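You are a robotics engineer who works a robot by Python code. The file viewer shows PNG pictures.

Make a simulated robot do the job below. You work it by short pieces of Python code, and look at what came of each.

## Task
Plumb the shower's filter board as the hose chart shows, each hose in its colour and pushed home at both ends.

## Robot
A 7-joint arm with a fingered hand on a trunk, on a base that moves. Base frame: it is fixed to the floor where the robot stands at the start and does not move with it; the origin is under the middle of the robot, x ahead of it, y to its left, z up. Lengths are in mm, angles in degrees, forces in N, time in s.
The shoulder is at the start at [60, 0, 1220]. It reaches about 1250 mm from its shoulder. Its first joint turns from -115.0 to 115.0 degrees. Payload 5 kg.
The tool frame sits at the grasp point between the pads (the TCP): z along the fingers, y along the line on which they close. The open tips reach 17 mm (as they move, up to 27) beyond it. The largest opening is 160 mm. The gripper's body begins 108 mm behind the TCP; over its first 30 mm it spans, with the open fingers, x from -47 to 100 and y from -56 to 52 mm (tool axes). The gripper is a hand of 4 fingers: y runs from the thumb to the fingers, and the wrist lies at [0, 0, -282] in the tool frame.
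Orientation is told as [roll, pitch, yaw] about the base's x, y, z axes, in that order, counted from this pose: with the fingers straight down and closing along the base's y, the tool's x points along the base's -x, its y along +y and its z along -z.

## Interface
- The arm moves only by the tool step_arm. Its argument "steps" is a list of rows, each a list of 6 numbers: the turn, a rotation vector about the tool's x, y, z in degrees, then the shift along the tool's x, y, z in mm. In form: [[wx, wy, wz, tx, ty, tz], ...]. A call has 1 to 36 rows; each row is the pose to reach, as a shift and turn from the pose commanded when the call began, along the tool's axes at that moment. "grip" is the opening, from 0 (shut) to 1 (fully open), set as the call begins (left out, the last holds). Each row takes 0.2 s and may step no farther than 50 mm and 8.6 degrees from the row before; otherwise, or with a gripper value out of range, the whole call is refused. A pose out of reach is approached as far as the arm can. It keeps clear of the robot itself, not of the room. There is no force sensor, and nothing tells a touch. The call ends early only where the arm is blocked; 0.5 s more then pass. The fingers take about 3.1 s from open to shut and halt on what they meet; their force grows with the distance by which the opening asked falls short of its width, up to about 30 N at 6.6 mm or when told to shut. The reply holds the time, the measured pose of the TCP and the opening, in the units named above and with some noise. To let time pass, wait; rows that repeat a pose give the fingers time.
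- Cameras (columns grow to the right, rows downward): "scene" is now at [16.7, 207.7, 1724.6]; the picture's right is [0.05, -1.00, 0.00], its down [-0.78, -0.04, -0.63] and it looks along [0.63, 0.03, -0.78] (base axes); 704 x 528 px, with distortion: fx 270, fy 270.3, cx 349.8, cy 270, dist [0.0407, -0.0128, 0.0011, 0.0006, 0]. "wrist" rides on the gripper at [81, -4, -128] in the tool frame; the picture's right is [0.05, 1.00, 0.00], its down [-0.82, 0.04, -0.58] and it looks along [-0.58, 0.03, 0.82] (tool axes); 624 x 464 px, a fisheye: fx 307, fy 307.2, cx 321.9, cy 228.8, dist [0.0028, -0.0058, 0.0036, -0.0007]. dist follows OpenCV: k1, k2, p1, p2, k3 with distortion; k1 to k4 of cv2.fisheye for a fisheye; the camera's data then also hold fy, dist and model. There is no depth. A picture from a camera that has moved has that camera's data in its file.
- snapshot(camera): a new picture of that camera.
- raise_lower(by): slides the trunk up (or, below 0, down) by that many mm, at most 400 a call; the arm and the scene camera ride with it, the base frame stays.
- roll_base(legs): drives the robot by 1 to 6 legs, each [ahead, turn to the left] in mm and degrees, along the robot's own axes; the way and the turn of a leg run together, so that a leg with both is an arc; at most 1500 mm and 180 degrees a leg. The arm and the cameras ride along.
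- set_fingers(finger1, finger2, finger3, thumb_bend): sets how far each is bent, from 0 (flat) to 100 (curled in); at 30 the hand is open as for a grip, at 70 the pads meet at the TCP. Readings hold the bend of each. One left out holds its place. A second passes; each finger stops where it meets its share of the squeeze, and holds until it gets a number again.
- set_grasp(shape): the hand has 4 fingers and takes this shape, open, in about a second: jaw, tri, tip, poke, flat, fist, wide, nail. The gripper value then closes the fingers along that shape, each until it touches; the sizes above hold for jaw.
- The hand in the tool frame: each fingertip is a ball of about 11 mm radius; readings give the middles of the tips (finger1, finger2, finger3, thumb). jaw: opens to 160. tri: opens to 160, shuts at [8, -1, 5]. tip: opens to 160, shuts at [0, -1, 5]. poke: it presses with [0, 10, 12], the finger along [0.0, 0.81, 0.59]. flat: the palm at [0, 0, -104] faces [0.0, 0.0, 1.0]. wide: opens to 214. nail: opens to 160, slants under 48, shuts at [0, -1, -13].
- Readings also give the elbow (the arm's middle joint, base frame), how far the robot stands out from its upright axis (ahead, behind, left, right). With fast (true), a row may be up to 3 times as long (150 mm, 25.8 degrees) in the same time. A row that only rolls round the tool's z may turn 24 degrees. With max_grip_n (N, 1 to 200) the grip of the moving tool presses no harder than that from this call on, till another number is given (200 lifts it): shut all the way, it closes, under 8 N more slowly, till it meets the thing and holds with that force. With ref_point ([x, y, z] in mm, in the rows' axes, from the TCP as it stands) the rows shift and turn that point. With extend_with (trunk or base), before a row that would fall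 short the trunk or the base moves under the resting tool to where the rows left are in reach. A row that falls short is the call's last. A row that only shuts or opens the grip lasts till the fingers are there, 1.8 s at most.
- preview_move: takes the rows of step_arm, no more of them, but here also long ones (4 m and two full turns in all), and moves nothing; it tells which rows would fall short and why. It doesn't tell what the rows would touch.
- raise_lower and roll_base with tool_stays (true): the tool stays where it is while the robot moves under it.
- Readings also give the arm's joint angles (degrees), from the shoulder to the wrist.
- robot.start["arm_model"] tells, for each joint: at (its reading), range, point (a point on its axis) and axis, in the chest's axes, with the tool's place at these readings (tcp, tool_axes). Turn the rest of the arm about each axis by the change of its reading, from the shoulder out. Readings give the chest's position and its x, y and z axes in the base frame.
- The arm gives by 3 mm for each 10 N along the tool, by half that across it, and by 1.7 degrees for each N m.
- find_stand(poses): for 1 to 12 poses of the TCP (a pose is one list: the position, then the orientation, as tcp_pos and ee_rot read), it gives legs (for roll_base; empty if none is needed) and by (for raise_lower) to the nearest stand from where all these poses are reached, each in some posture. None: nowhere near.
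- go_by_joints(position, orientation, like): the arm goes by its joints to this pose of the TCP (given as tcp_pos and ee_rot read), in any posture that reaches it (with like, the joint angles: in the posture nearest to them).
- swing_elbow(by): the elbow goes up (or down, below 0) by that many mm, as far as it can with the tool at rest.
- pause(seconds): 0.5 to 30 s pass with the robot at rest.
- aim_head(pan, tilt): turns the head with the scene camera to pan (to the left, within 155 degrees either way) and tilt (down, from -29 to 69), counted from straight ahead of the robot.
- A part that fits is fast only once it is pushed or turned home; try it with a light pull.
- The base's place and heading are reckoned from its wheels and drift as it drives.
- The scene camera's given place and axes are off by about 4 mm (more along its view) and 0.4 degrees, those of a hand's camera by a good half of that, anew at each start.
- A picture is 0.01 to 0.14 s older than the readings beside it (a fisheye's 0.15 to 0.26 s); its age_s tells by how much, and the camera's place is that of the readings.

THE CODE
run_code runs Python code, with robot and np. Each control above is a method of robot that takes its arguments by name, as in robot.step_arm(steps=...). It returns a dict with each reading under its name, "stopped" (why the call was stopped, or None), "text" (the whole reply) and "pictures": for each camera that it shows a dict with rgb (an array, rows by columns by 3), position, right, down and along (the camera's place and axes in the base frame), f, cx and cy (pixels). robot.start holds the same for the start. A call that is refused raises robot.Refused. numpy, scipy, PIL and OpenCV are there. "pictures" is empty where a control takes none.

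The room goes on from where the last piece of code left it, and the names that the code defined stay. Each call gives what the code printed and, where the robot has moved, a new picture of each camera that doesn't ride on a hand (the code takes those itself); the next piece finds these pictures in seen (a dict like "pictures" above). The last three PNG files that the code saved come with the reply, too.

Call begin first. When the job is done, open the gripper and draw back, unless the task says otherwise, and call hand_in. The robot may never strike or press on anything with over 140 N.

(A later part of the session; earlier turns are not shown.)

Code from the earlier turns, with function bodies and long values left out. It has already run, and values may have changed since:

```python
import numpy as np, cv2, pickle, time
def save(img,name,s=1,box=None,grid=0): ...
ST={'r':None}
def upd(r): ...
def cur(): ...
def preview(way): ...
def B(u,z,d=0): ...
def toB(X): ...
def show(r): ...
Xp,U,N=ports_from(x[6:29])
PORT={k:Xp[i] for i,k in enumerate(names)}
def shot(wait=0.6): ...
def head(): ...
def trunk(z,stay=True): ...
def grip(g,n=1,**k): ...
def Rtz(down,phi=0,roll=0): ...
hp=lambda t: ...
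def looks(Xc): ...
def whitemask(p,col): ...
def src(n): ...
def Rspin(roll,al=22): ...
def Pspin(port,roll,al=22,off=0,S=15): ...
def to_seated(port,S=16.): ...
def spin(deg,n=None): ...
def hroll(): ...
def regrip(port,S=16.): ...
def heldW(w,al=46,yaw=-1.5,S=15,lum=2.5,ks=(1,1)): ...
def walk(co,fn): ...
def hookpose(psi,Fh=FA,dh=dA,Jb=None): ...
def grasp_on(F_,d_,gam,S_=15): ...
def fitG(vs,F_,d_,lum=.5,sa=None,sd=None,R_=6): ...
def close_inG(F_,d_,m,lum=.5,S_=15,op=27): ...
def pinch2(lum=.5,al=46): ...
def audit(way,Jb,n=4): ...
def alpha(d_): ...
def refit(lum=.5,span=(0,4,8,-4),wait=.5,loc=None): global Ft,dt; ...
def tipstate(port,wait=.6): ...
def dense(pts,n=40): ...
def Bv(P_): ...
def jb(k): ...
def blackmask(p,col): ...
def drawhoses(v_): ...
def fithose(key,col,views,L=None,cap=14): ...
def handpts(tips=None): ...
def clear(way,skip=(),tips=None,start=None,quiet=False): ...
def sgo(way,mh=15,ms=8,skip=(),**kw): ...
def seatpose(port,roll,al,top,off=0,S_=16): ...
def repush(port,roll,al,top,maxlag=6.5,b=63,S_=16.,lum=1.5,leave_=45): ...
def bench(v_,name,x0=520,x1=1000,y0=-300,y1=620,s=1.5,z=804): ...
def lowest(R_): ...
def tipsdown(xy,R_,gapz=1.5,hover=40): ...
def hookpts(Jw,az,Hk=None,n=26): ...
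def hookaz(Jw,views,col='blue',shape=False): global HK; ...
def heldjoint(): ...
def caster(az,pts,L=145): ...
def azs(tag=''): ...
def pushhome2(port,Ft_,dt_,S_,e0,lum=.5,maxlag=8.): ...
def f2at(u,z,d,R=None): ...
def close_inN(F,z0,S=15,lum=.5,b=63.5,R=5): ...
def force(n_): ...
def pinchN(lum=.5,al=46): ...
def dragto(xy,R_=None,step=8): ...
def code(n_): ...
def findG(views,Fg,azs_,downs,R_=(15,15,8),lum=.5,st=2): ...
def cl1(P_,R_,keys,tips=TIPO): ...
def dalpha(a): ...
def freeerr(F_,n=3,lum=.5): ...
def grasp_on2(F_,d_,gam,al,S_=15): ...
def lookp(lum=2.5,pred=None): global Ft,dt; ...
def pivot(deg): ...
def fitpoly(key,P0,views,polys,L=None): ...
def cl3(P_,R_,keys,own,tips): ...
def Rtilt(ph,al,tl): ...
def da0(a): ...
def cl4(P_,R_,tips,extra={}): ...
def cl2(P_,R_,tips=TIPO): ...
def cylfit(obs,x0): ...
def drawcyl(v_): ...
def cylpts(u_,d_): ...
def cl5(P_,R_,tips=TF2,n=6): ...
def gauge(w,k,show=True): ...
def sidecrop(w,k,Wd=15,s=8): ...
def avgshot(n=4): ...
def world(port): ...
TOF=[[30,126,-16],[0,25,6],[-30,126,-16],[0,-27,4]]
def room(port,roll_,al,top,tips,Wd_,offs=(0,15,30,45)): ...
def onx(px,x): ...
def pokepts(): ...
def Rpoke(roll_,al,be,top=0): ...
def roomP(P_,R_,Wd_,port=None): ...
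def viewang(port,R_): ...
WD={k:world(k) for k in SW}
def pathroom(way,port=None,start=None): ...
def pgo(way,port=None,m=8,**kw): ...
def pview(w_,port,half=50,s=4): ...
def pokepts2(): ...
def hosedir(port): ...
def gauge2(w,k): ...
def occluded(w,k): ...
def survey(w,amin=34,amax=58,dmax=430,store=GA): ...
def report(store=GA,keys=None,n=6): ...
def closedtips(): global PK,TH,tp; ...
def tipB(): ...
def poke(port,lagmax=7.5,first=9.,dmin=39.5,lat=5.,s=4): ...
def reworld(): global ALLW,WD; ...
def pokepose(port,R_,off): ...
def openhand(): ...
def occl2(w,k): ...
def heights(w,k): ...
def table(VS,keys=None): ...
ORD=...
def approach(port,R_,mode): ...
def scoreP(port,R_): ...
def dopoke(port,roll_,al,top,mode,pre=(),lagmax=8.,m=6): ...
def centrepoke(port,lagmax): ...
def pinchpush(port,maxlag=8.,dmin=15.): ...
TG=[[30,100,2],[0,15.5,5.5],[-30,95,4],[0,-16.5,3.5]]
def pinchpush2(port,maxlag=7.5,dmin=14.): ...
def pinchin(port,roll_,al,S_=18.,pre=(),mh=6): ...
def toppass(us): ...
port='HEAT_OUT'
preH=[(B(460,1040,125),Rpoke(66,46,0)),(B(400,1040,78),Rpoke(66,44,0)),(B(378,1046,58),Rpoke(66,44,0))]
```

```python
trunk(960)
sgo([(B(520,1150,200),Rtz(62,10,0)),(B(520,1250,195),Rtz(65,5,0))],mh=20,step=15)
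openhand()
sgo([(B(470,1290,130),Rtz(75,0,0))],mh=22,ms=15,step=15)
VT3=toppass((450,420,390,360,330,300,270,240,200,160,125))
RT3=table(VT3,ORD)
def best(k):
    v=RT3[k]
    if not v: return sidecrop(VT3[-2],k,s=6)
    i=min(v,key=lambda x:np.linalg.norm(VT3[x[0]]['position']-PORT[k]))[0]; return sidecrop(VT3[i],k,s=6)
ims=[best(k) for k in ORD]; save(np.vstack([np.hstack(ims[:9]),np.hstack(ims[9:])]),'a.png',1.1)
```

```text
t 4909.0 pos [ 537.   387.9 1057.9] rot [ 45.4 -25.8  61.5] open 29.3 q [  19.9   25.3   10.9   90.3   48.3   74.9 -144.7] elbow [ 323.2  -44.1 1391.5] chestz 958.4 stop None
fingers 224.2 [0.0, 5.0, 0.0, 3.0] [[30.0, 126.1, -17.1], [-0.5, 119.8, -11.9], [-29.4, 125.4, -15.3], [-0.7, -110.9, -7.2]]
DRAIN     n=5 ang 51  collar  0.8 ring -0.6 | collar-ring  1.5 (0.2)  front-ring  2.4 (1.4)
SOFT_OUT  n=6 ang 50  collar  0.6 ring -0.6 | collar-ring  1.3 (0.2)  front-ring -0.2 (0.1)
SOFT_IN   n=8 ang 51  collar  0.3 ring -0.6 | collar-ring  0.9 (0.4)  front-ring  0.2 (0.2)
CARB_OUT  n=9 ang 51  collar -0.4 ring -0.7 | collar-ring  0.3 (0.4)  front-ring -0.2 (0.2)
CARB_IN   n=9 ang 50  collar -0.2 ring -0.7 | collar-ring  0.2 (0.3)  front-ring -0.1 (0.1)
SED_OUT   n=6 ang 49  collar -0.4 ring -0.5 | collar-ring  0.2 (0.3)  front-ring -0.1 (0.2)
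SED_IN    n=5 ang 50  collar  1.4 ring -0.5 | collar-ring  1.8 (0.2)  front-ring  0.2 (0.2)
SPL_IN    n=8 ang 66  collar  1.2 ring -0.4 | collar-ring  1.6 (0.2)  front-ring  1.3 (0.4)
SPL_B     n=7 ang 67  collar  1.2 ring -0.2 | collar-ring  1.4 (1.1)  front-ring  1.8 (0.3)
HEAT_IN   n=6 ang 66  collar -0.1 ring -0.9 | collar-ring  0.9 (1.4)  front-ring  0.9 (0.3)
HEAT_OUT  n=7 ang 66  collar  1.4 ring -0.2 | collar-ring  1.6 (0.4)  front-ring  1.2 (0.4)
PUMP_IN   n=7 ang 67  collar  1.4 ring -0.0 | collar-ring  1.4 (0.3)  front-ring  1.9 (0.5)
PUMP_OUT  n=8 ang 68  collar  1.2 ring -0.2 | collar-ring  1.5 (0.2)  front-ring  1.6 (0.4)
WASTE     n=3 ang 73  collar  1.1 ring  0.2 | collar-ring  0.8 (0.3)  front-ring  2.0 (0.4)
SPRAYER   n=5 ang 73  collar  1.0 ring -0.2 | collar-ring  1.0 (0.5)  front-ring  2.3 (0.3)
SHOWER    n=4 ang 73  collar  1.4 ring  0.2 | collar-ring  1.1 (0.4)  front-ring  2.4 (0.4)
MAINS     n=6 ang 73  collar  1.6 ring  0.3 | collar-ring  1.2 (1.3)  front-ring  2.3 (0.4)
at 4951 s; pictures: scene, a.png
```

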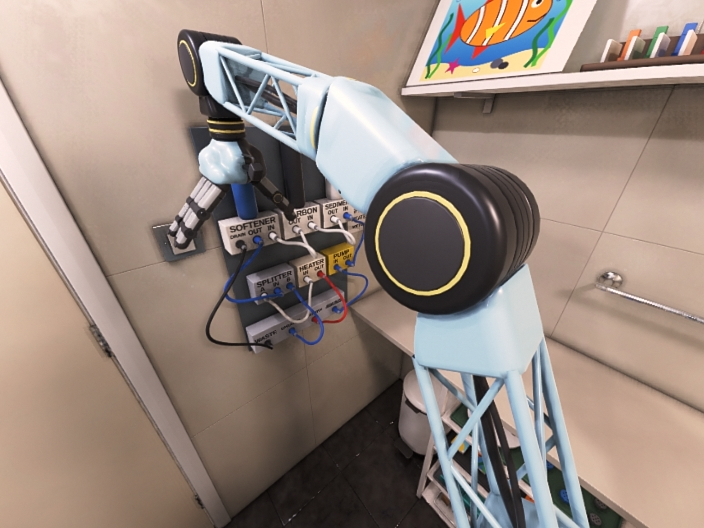

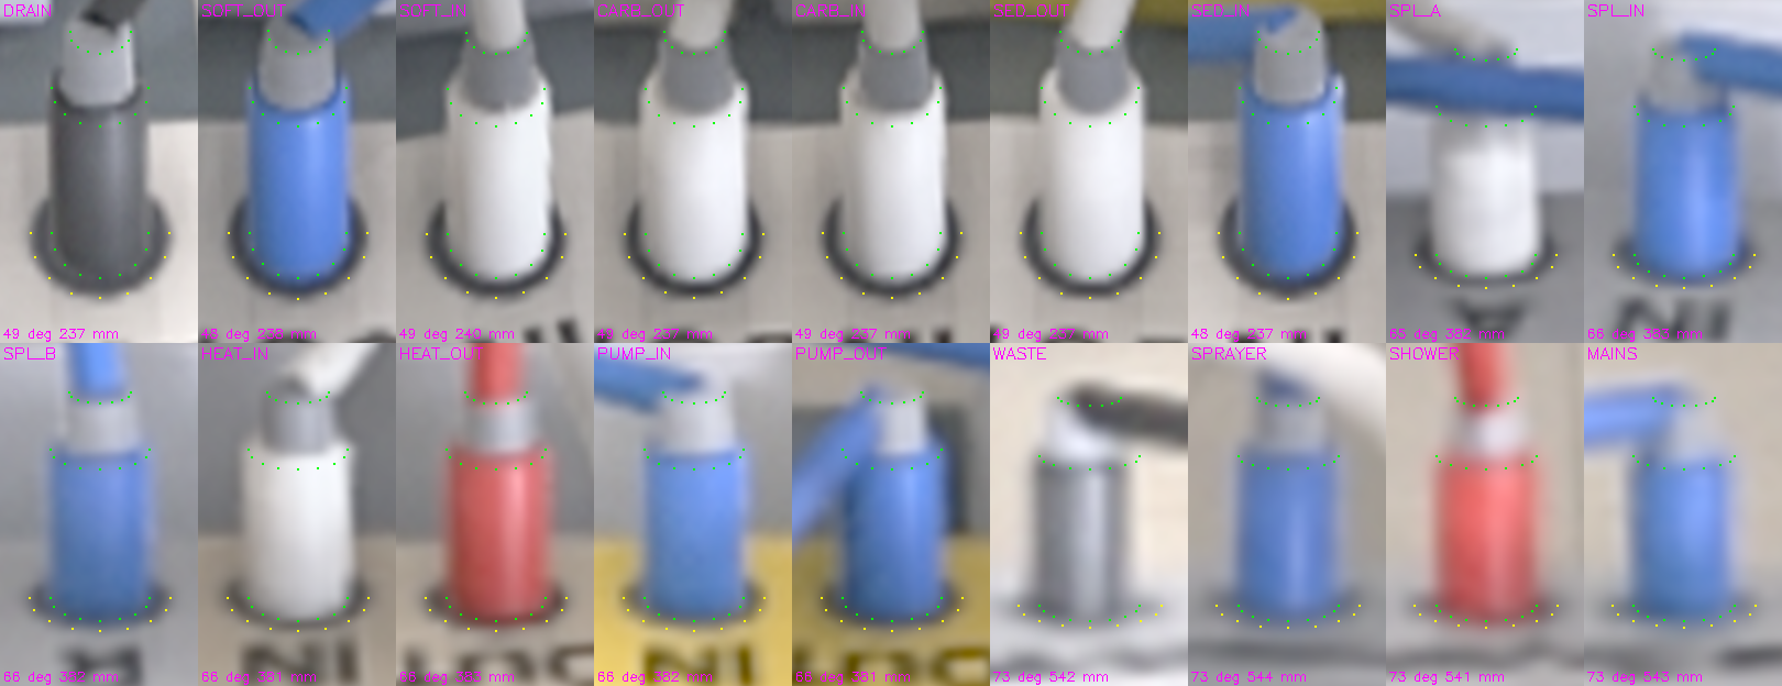

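```python
sgo([(B(160,1295,110),Rtz(70,0,0)),(B(400,1295,130),Rtz(62,0,0)),(B(520,1270,185),Rtz(60,10,0))],mh=20,ms=15,step=18)
closedtips(); reworld()
port='SED_IN'; R_=Rpoke(65,55,0); print(scoreP(port,R_))
p1=pokepose(port,R_,16); way=[(p1-N*100+U*25,Rpoke(45,55,0)),(p1-N*45,R_),(p1,R_)]
print(preview(way+[(pokepose(port,R_,-12),R_)])[:100]); pgo(way,port,step=12)
centrepoke(port,7.5)
```

```text
fingers 126.1 [0.0, 72.0, 99.0, 71.0] [[30.6, 125.7, -15.2], [0.5, 5.9, 6.4], [-30.3, -25.0, -50.8], [0.0, -10.3, 2.5]]
[[  0.2   3.1   3.7]
 [ -0.6 -12.2   4.2]] 15.329057374802925
((14, 'thumb', 'blueS'), (1, (43, 'tip', 'w2')))
every row is in reach
fingertips at the last pose, as now bent (base frame): [[444.0, 502.0, 1338.0]
  room [(90, 'tip', 'w2'), (53, 'tip', 'w2'), (27, 'thumb', 'blueS')]
  start [ 2.7   0.26 56.28]
  start [ 2.08  0.12 56.54]
  cmd  8.5 tip [-0.4 -0.5 48.8] arm gives 1.5 f2 [0.2 3.1 3.7] thumb [ -0.6 -12.2   4.2]
  cmd 10.5 tip [ 0.3  0.1 46.3] arm gives 1.0 f2 [0.2 3.1 3.7] thumb [ -0.6 -12.2   4.2]
  cmd 12.5 tip [-0.2  0.3 45.1] arm gives 1.8 f2 [0.2 3.1 3.7] thumb [ -0.6 -12.2   4.2]
  cmd 14.5 tip [-0.9  0.3 43.6] arm gives 2.2 f2 [0.2 3.1 3.7] thumb [ -0.6 -12.2   4.2]
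  cmd 16.5 tip [-0.9 -0.4 41.9] arm gives 2.6 f2 [0.2 3.1 3.7] thumb [ -0.6 -12.2   4.2]
  cmd 18.5 tip [ 0.5  0.4 41.3] arm gives 4.0 f2 [0.2 3.1 3.7] thumb [ -0.6 -12.2   4.2]
  cmd 20.5 tip [ 0.2  0.3 40.8] arm gives 5.4 f2 [0.2 3.1 3.7] thumb [ -0.6 -12.2   4.2]
  cmd 22.5 tip [ 0.7  0.7 41.7] arm gives 8.3 f2 [0.2 3.1 3.7] thumb [ -0.6 -12.2   4.2]
fingers 128.7 [0.0, 73.0, 100.0, 37.0] [[30.6, 125.7, -15.2], [0.2, 3.1, 3.7], [-30.3, -25.0, -51.5], [-0.6, -12.2, 4.2]]
at 4999 s; pictures: scene, a.png, b.png
```

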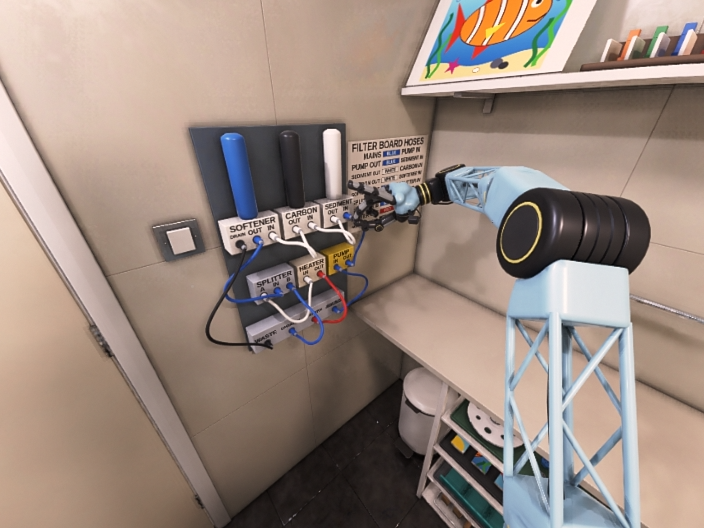

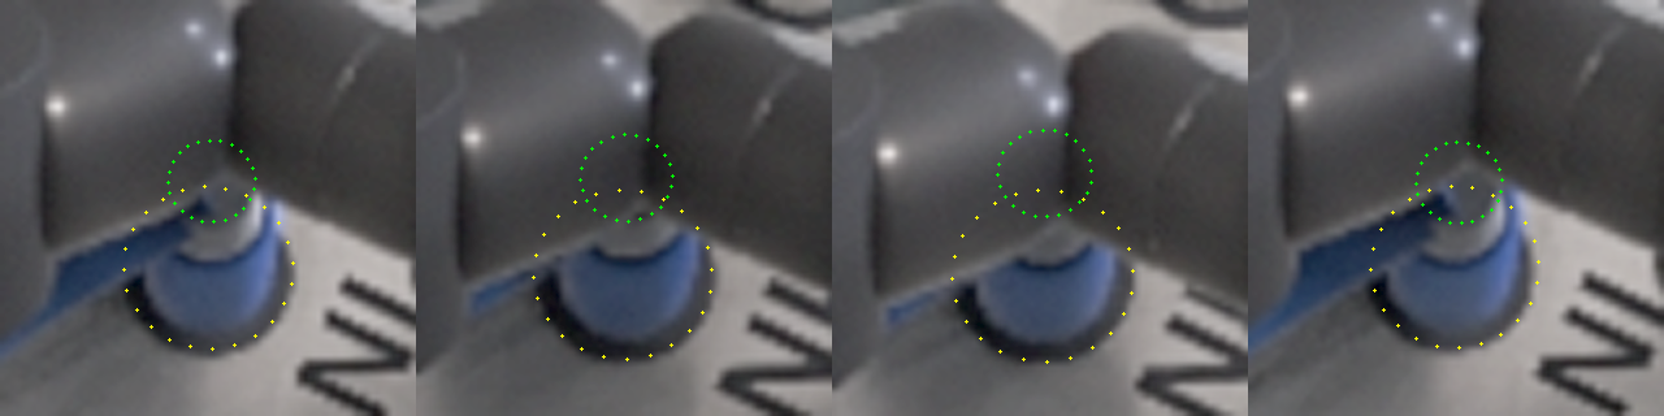

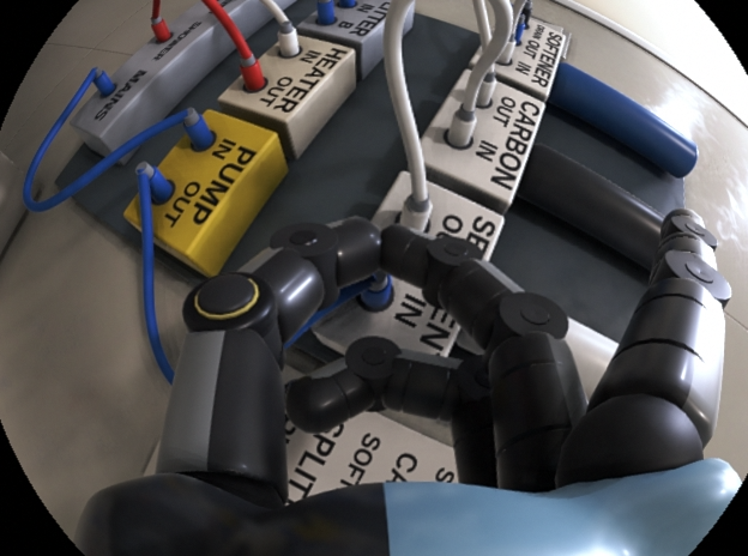

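```python
pgo(way[::-1][1:]+[(B(560,1270,190),Rtz(55,10,0))],port,step=12)
openhand()
sgo([(B(630,1270,170),Rtz(48,0,0))],mh=25,ms=30,step=15); wch=shot(1)
sgo([(B(520,1200,235),Rtz(58,10,0)),(B(300,1080,250),Rtz(58,0,0))],mh=25,ms=30,step=15); wbd=shot(1)
save(wch['rgb'][::-1,::-1].copy(),'a.png',1.8); save(wbd['rgb'][::-1,::-1].copy(),'b.png',2.2)
```

```text
room [(35, 'thumb', 'blueS'), (59, 'tip', 'w2'), (99, 'tip', 'blueS')]
fingers 223.1 [0.0, 6.0, 0.0, 6.0] [[30.2, 125.5, -15.4], [-0.4, 119.7, -12.1], [-29.9, 124.5, -14.8], [0.0, -109.8, -7.7]]
at 5019 s; pictures: scene, a.png, b.png
```

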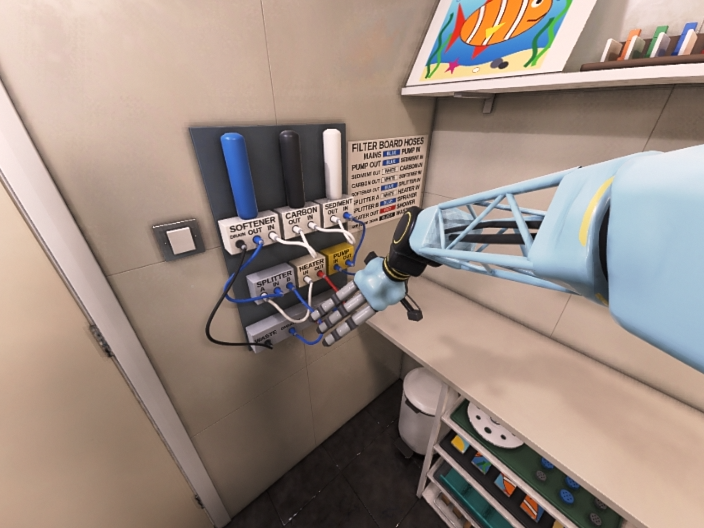

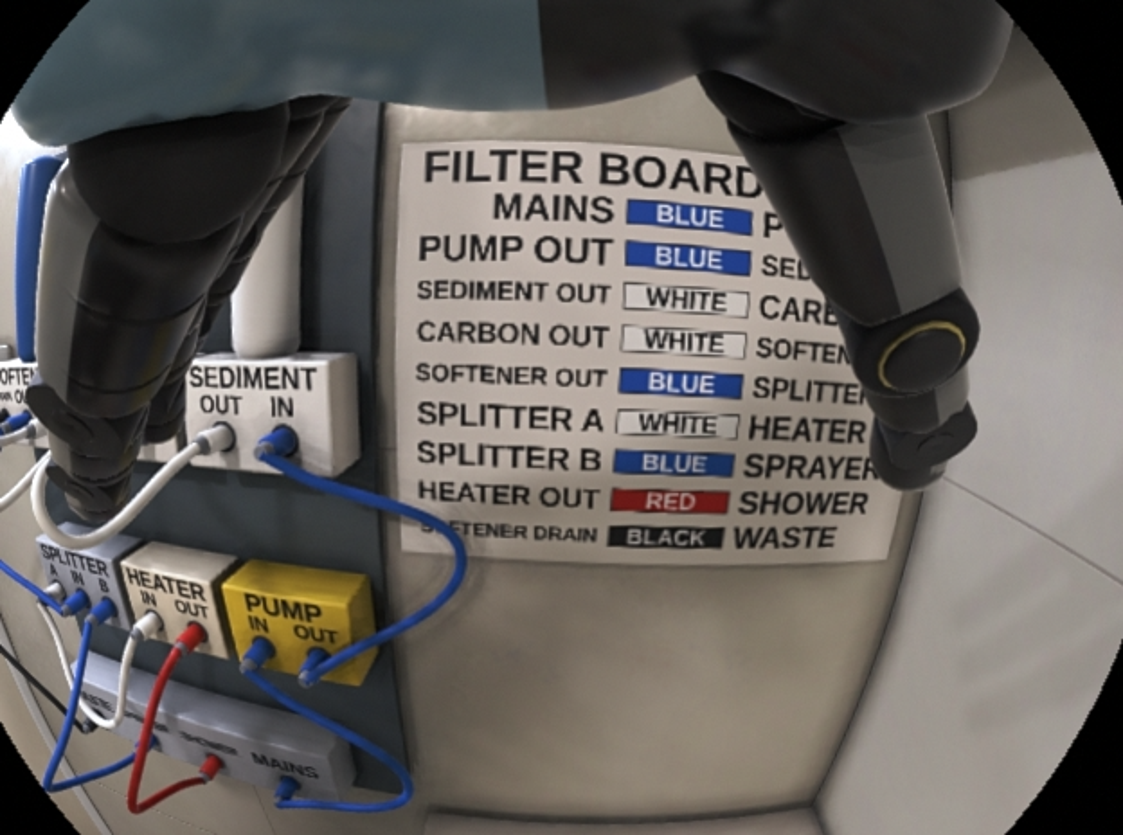

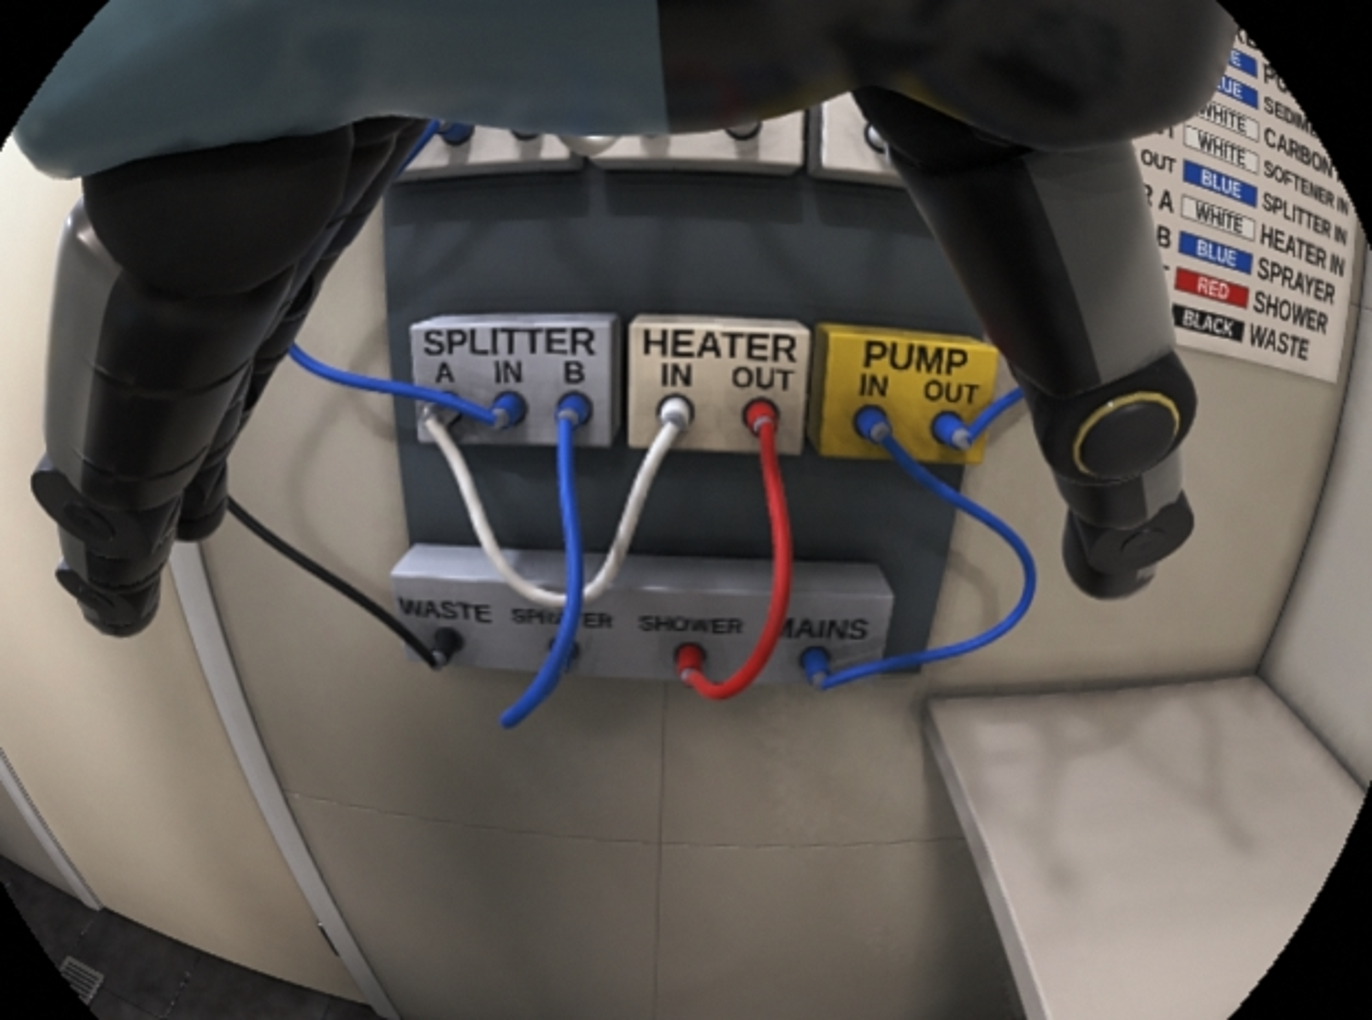

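```python
way=[(B(480,1090,300),Rtz(72,0,0)),(B(620,1080,400),Rtz(88,-10,0))]
print(preview(way)[:100]); sgo(way,mh=30,ms=30,step=18)
upd(robot.set_grasp(shape='jaw')); grip(1.,3,max_grip_n=200); upd(robot.pause(seconds=5)); show(ST['r'])
h=head(); save(h['rgb'],'a.png',3.6,(140,110,440,370)); save(robot.start['pictures']['scene']['rgb'],'b.png'); print(toB(cur()[0]))
```

```text
every row is in reach
fingertips at the last pose, as now bent (base frame): [[503.0, 153.0, 1094.0]
jaw 159.6 [30.0, 30.0, 30.0, 27.0] [[29.3, 90.9, 6.7], [0.0, 91.2, 5.9], [-29.9, 91.1, 7.5], [-0.1, -92.7, 3.8]]
[ 617.14 1078.7   397.9 ]
at 5031 s; pictures: scene, a.png, b.png
```

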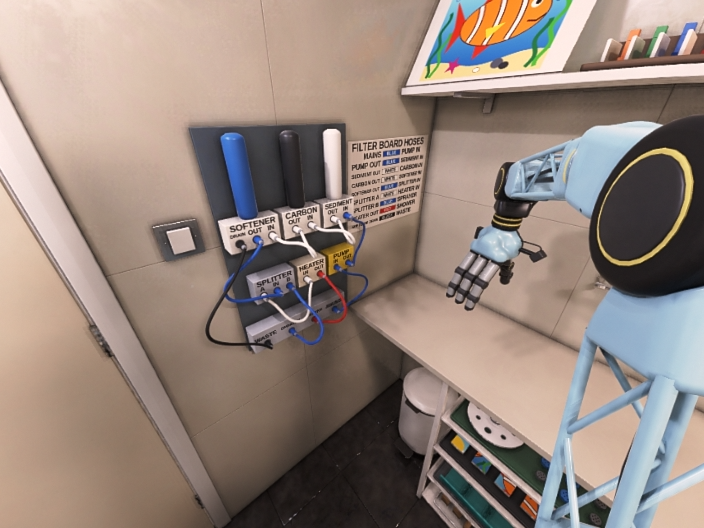

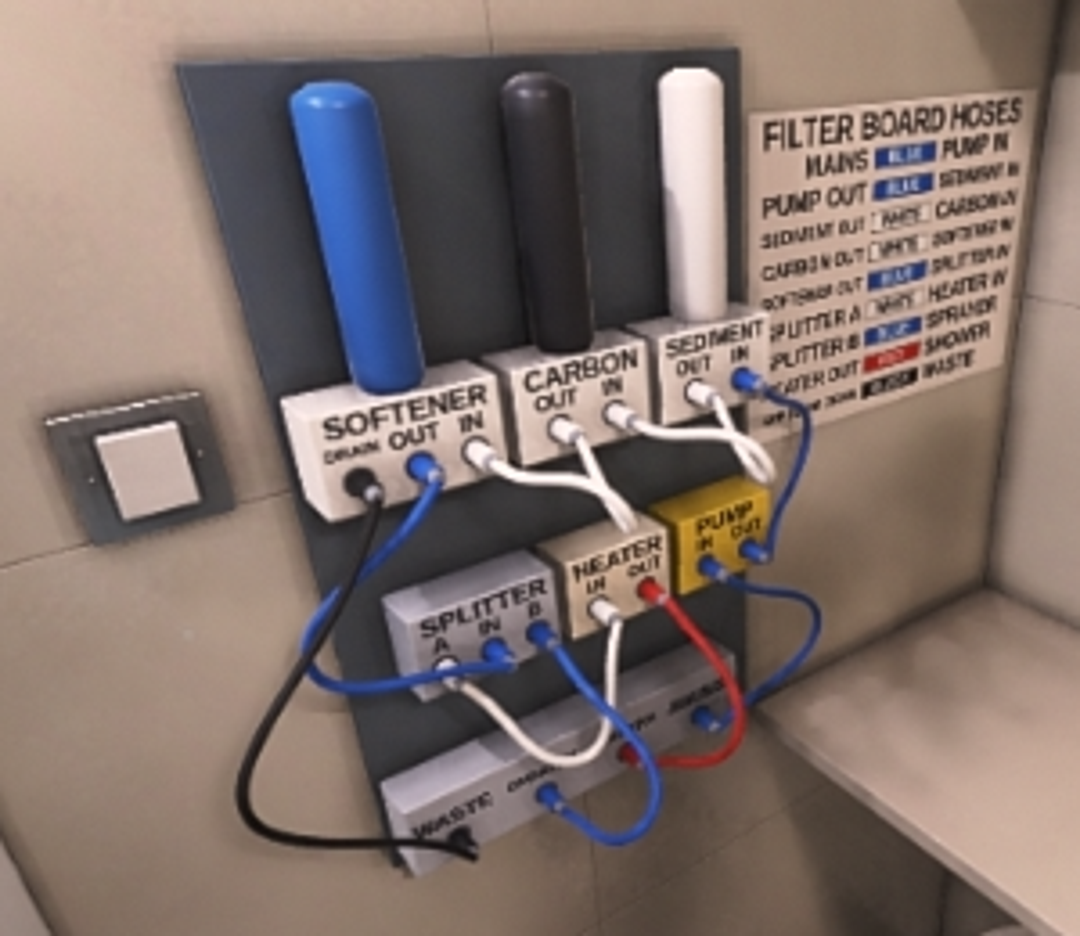

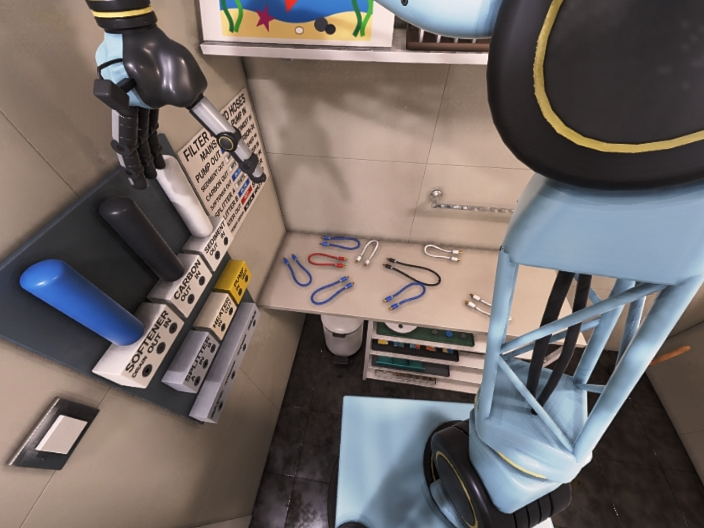

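```python
from PIL import Image
r = robot.snapshot(camera="scene")
p = r["pictures"]["scene"]
Image.fromarray(p["rgb"]).resize((1408,1056), Image.LANCZOS).save("/tmp/final_scene.png")
r2 = robot.snapshot(camera="wrist")
p2 = r2["pictures"]["wrist"]
Image.fromarray(p2["rgb"]).resize((1248,928), Image.LANCZOS).save("/tmp/final_wrist.png")
print(r2["text"][:1200])
```

```text
taken
at 5031 s; pictures: final_scene.png, final_wrist.png
```

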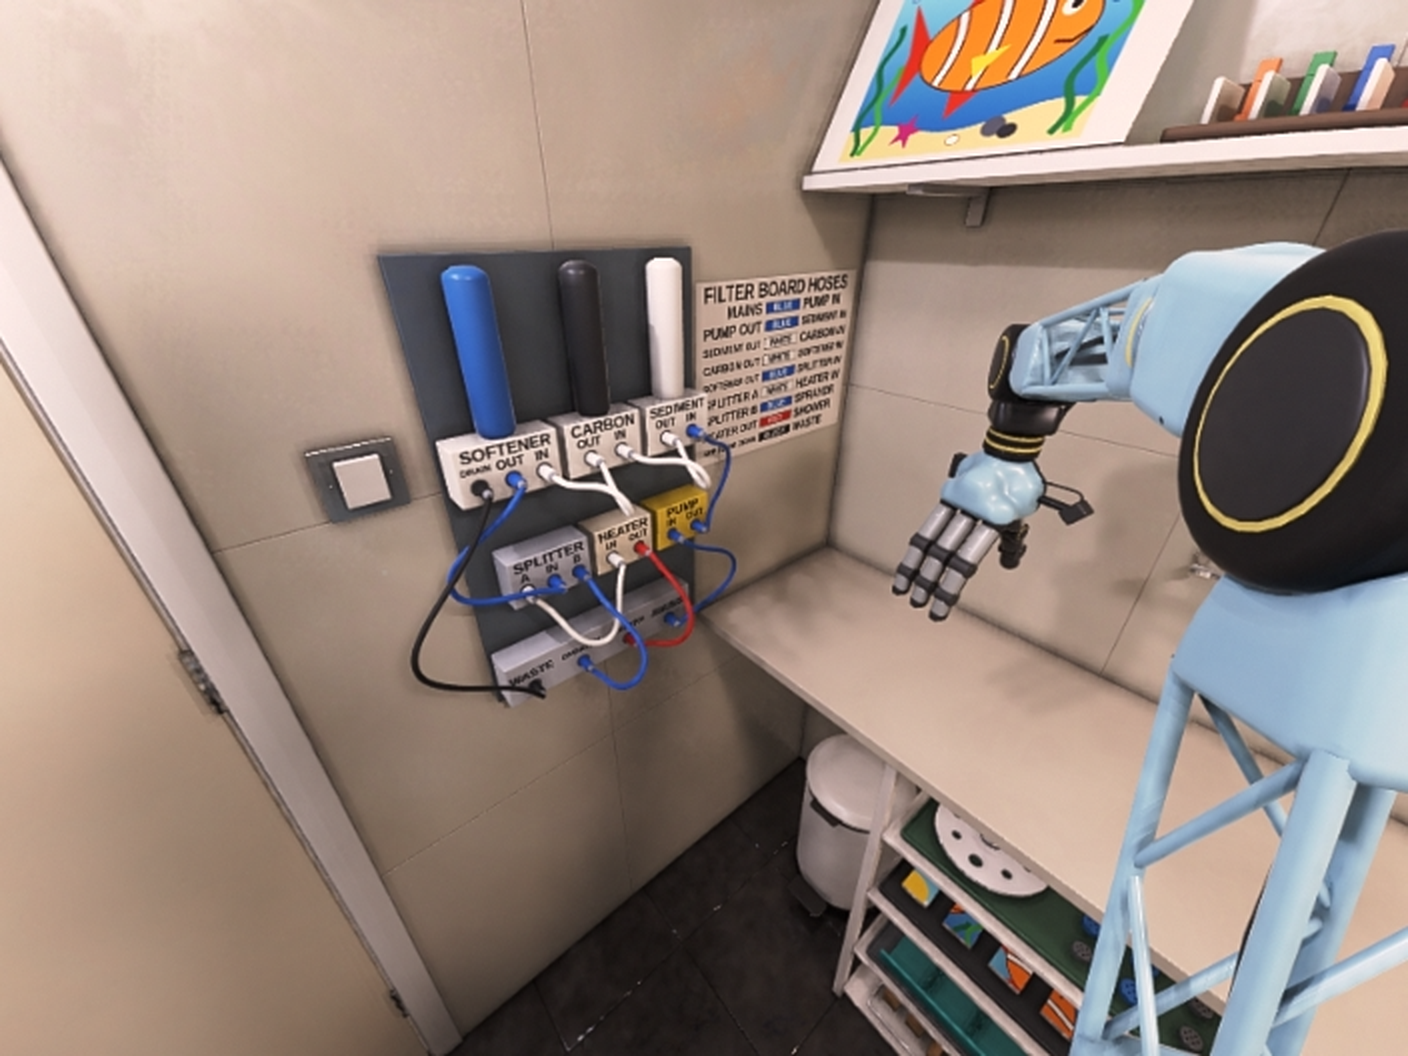

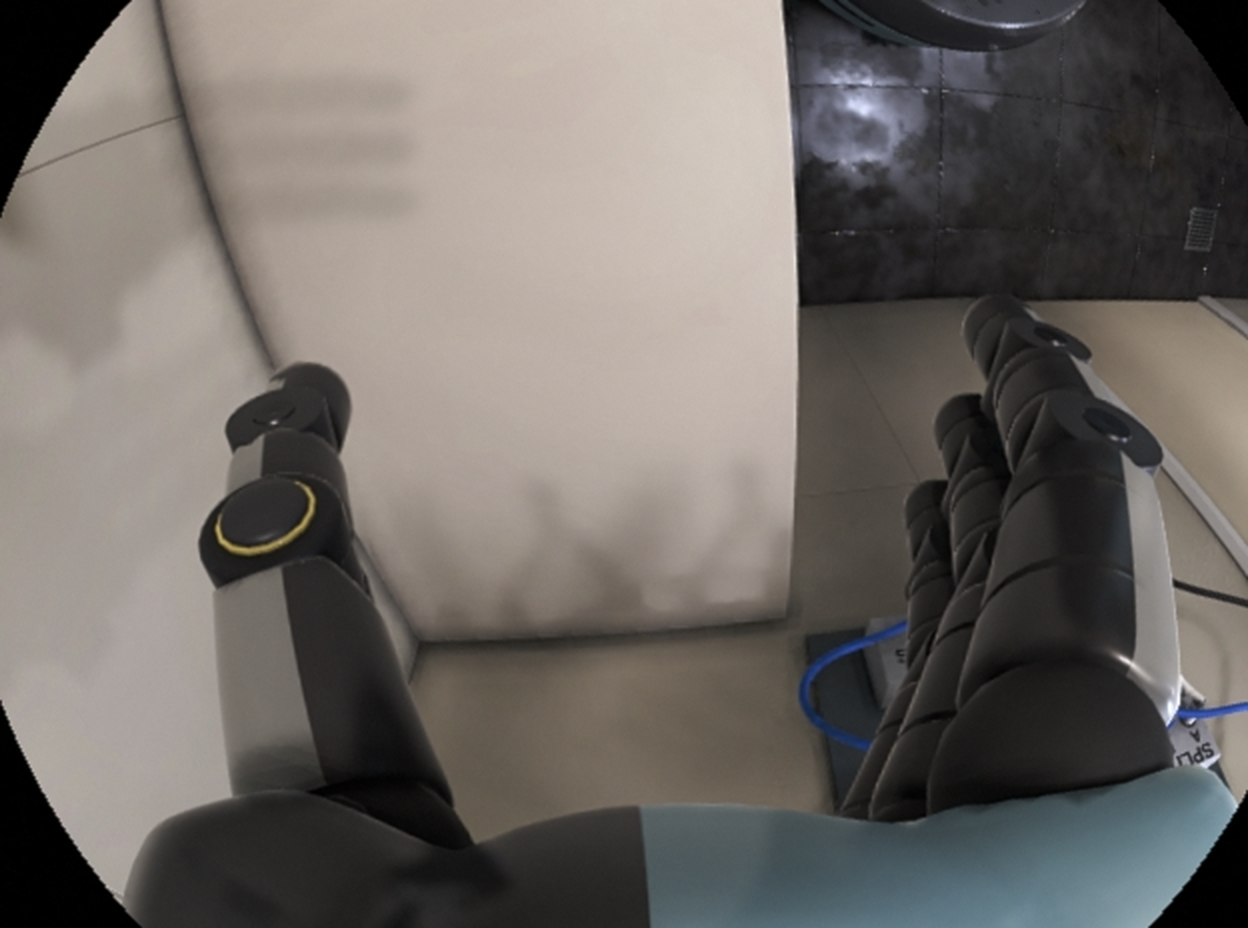

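Request:
hand_in()

```text
Handed in.
```

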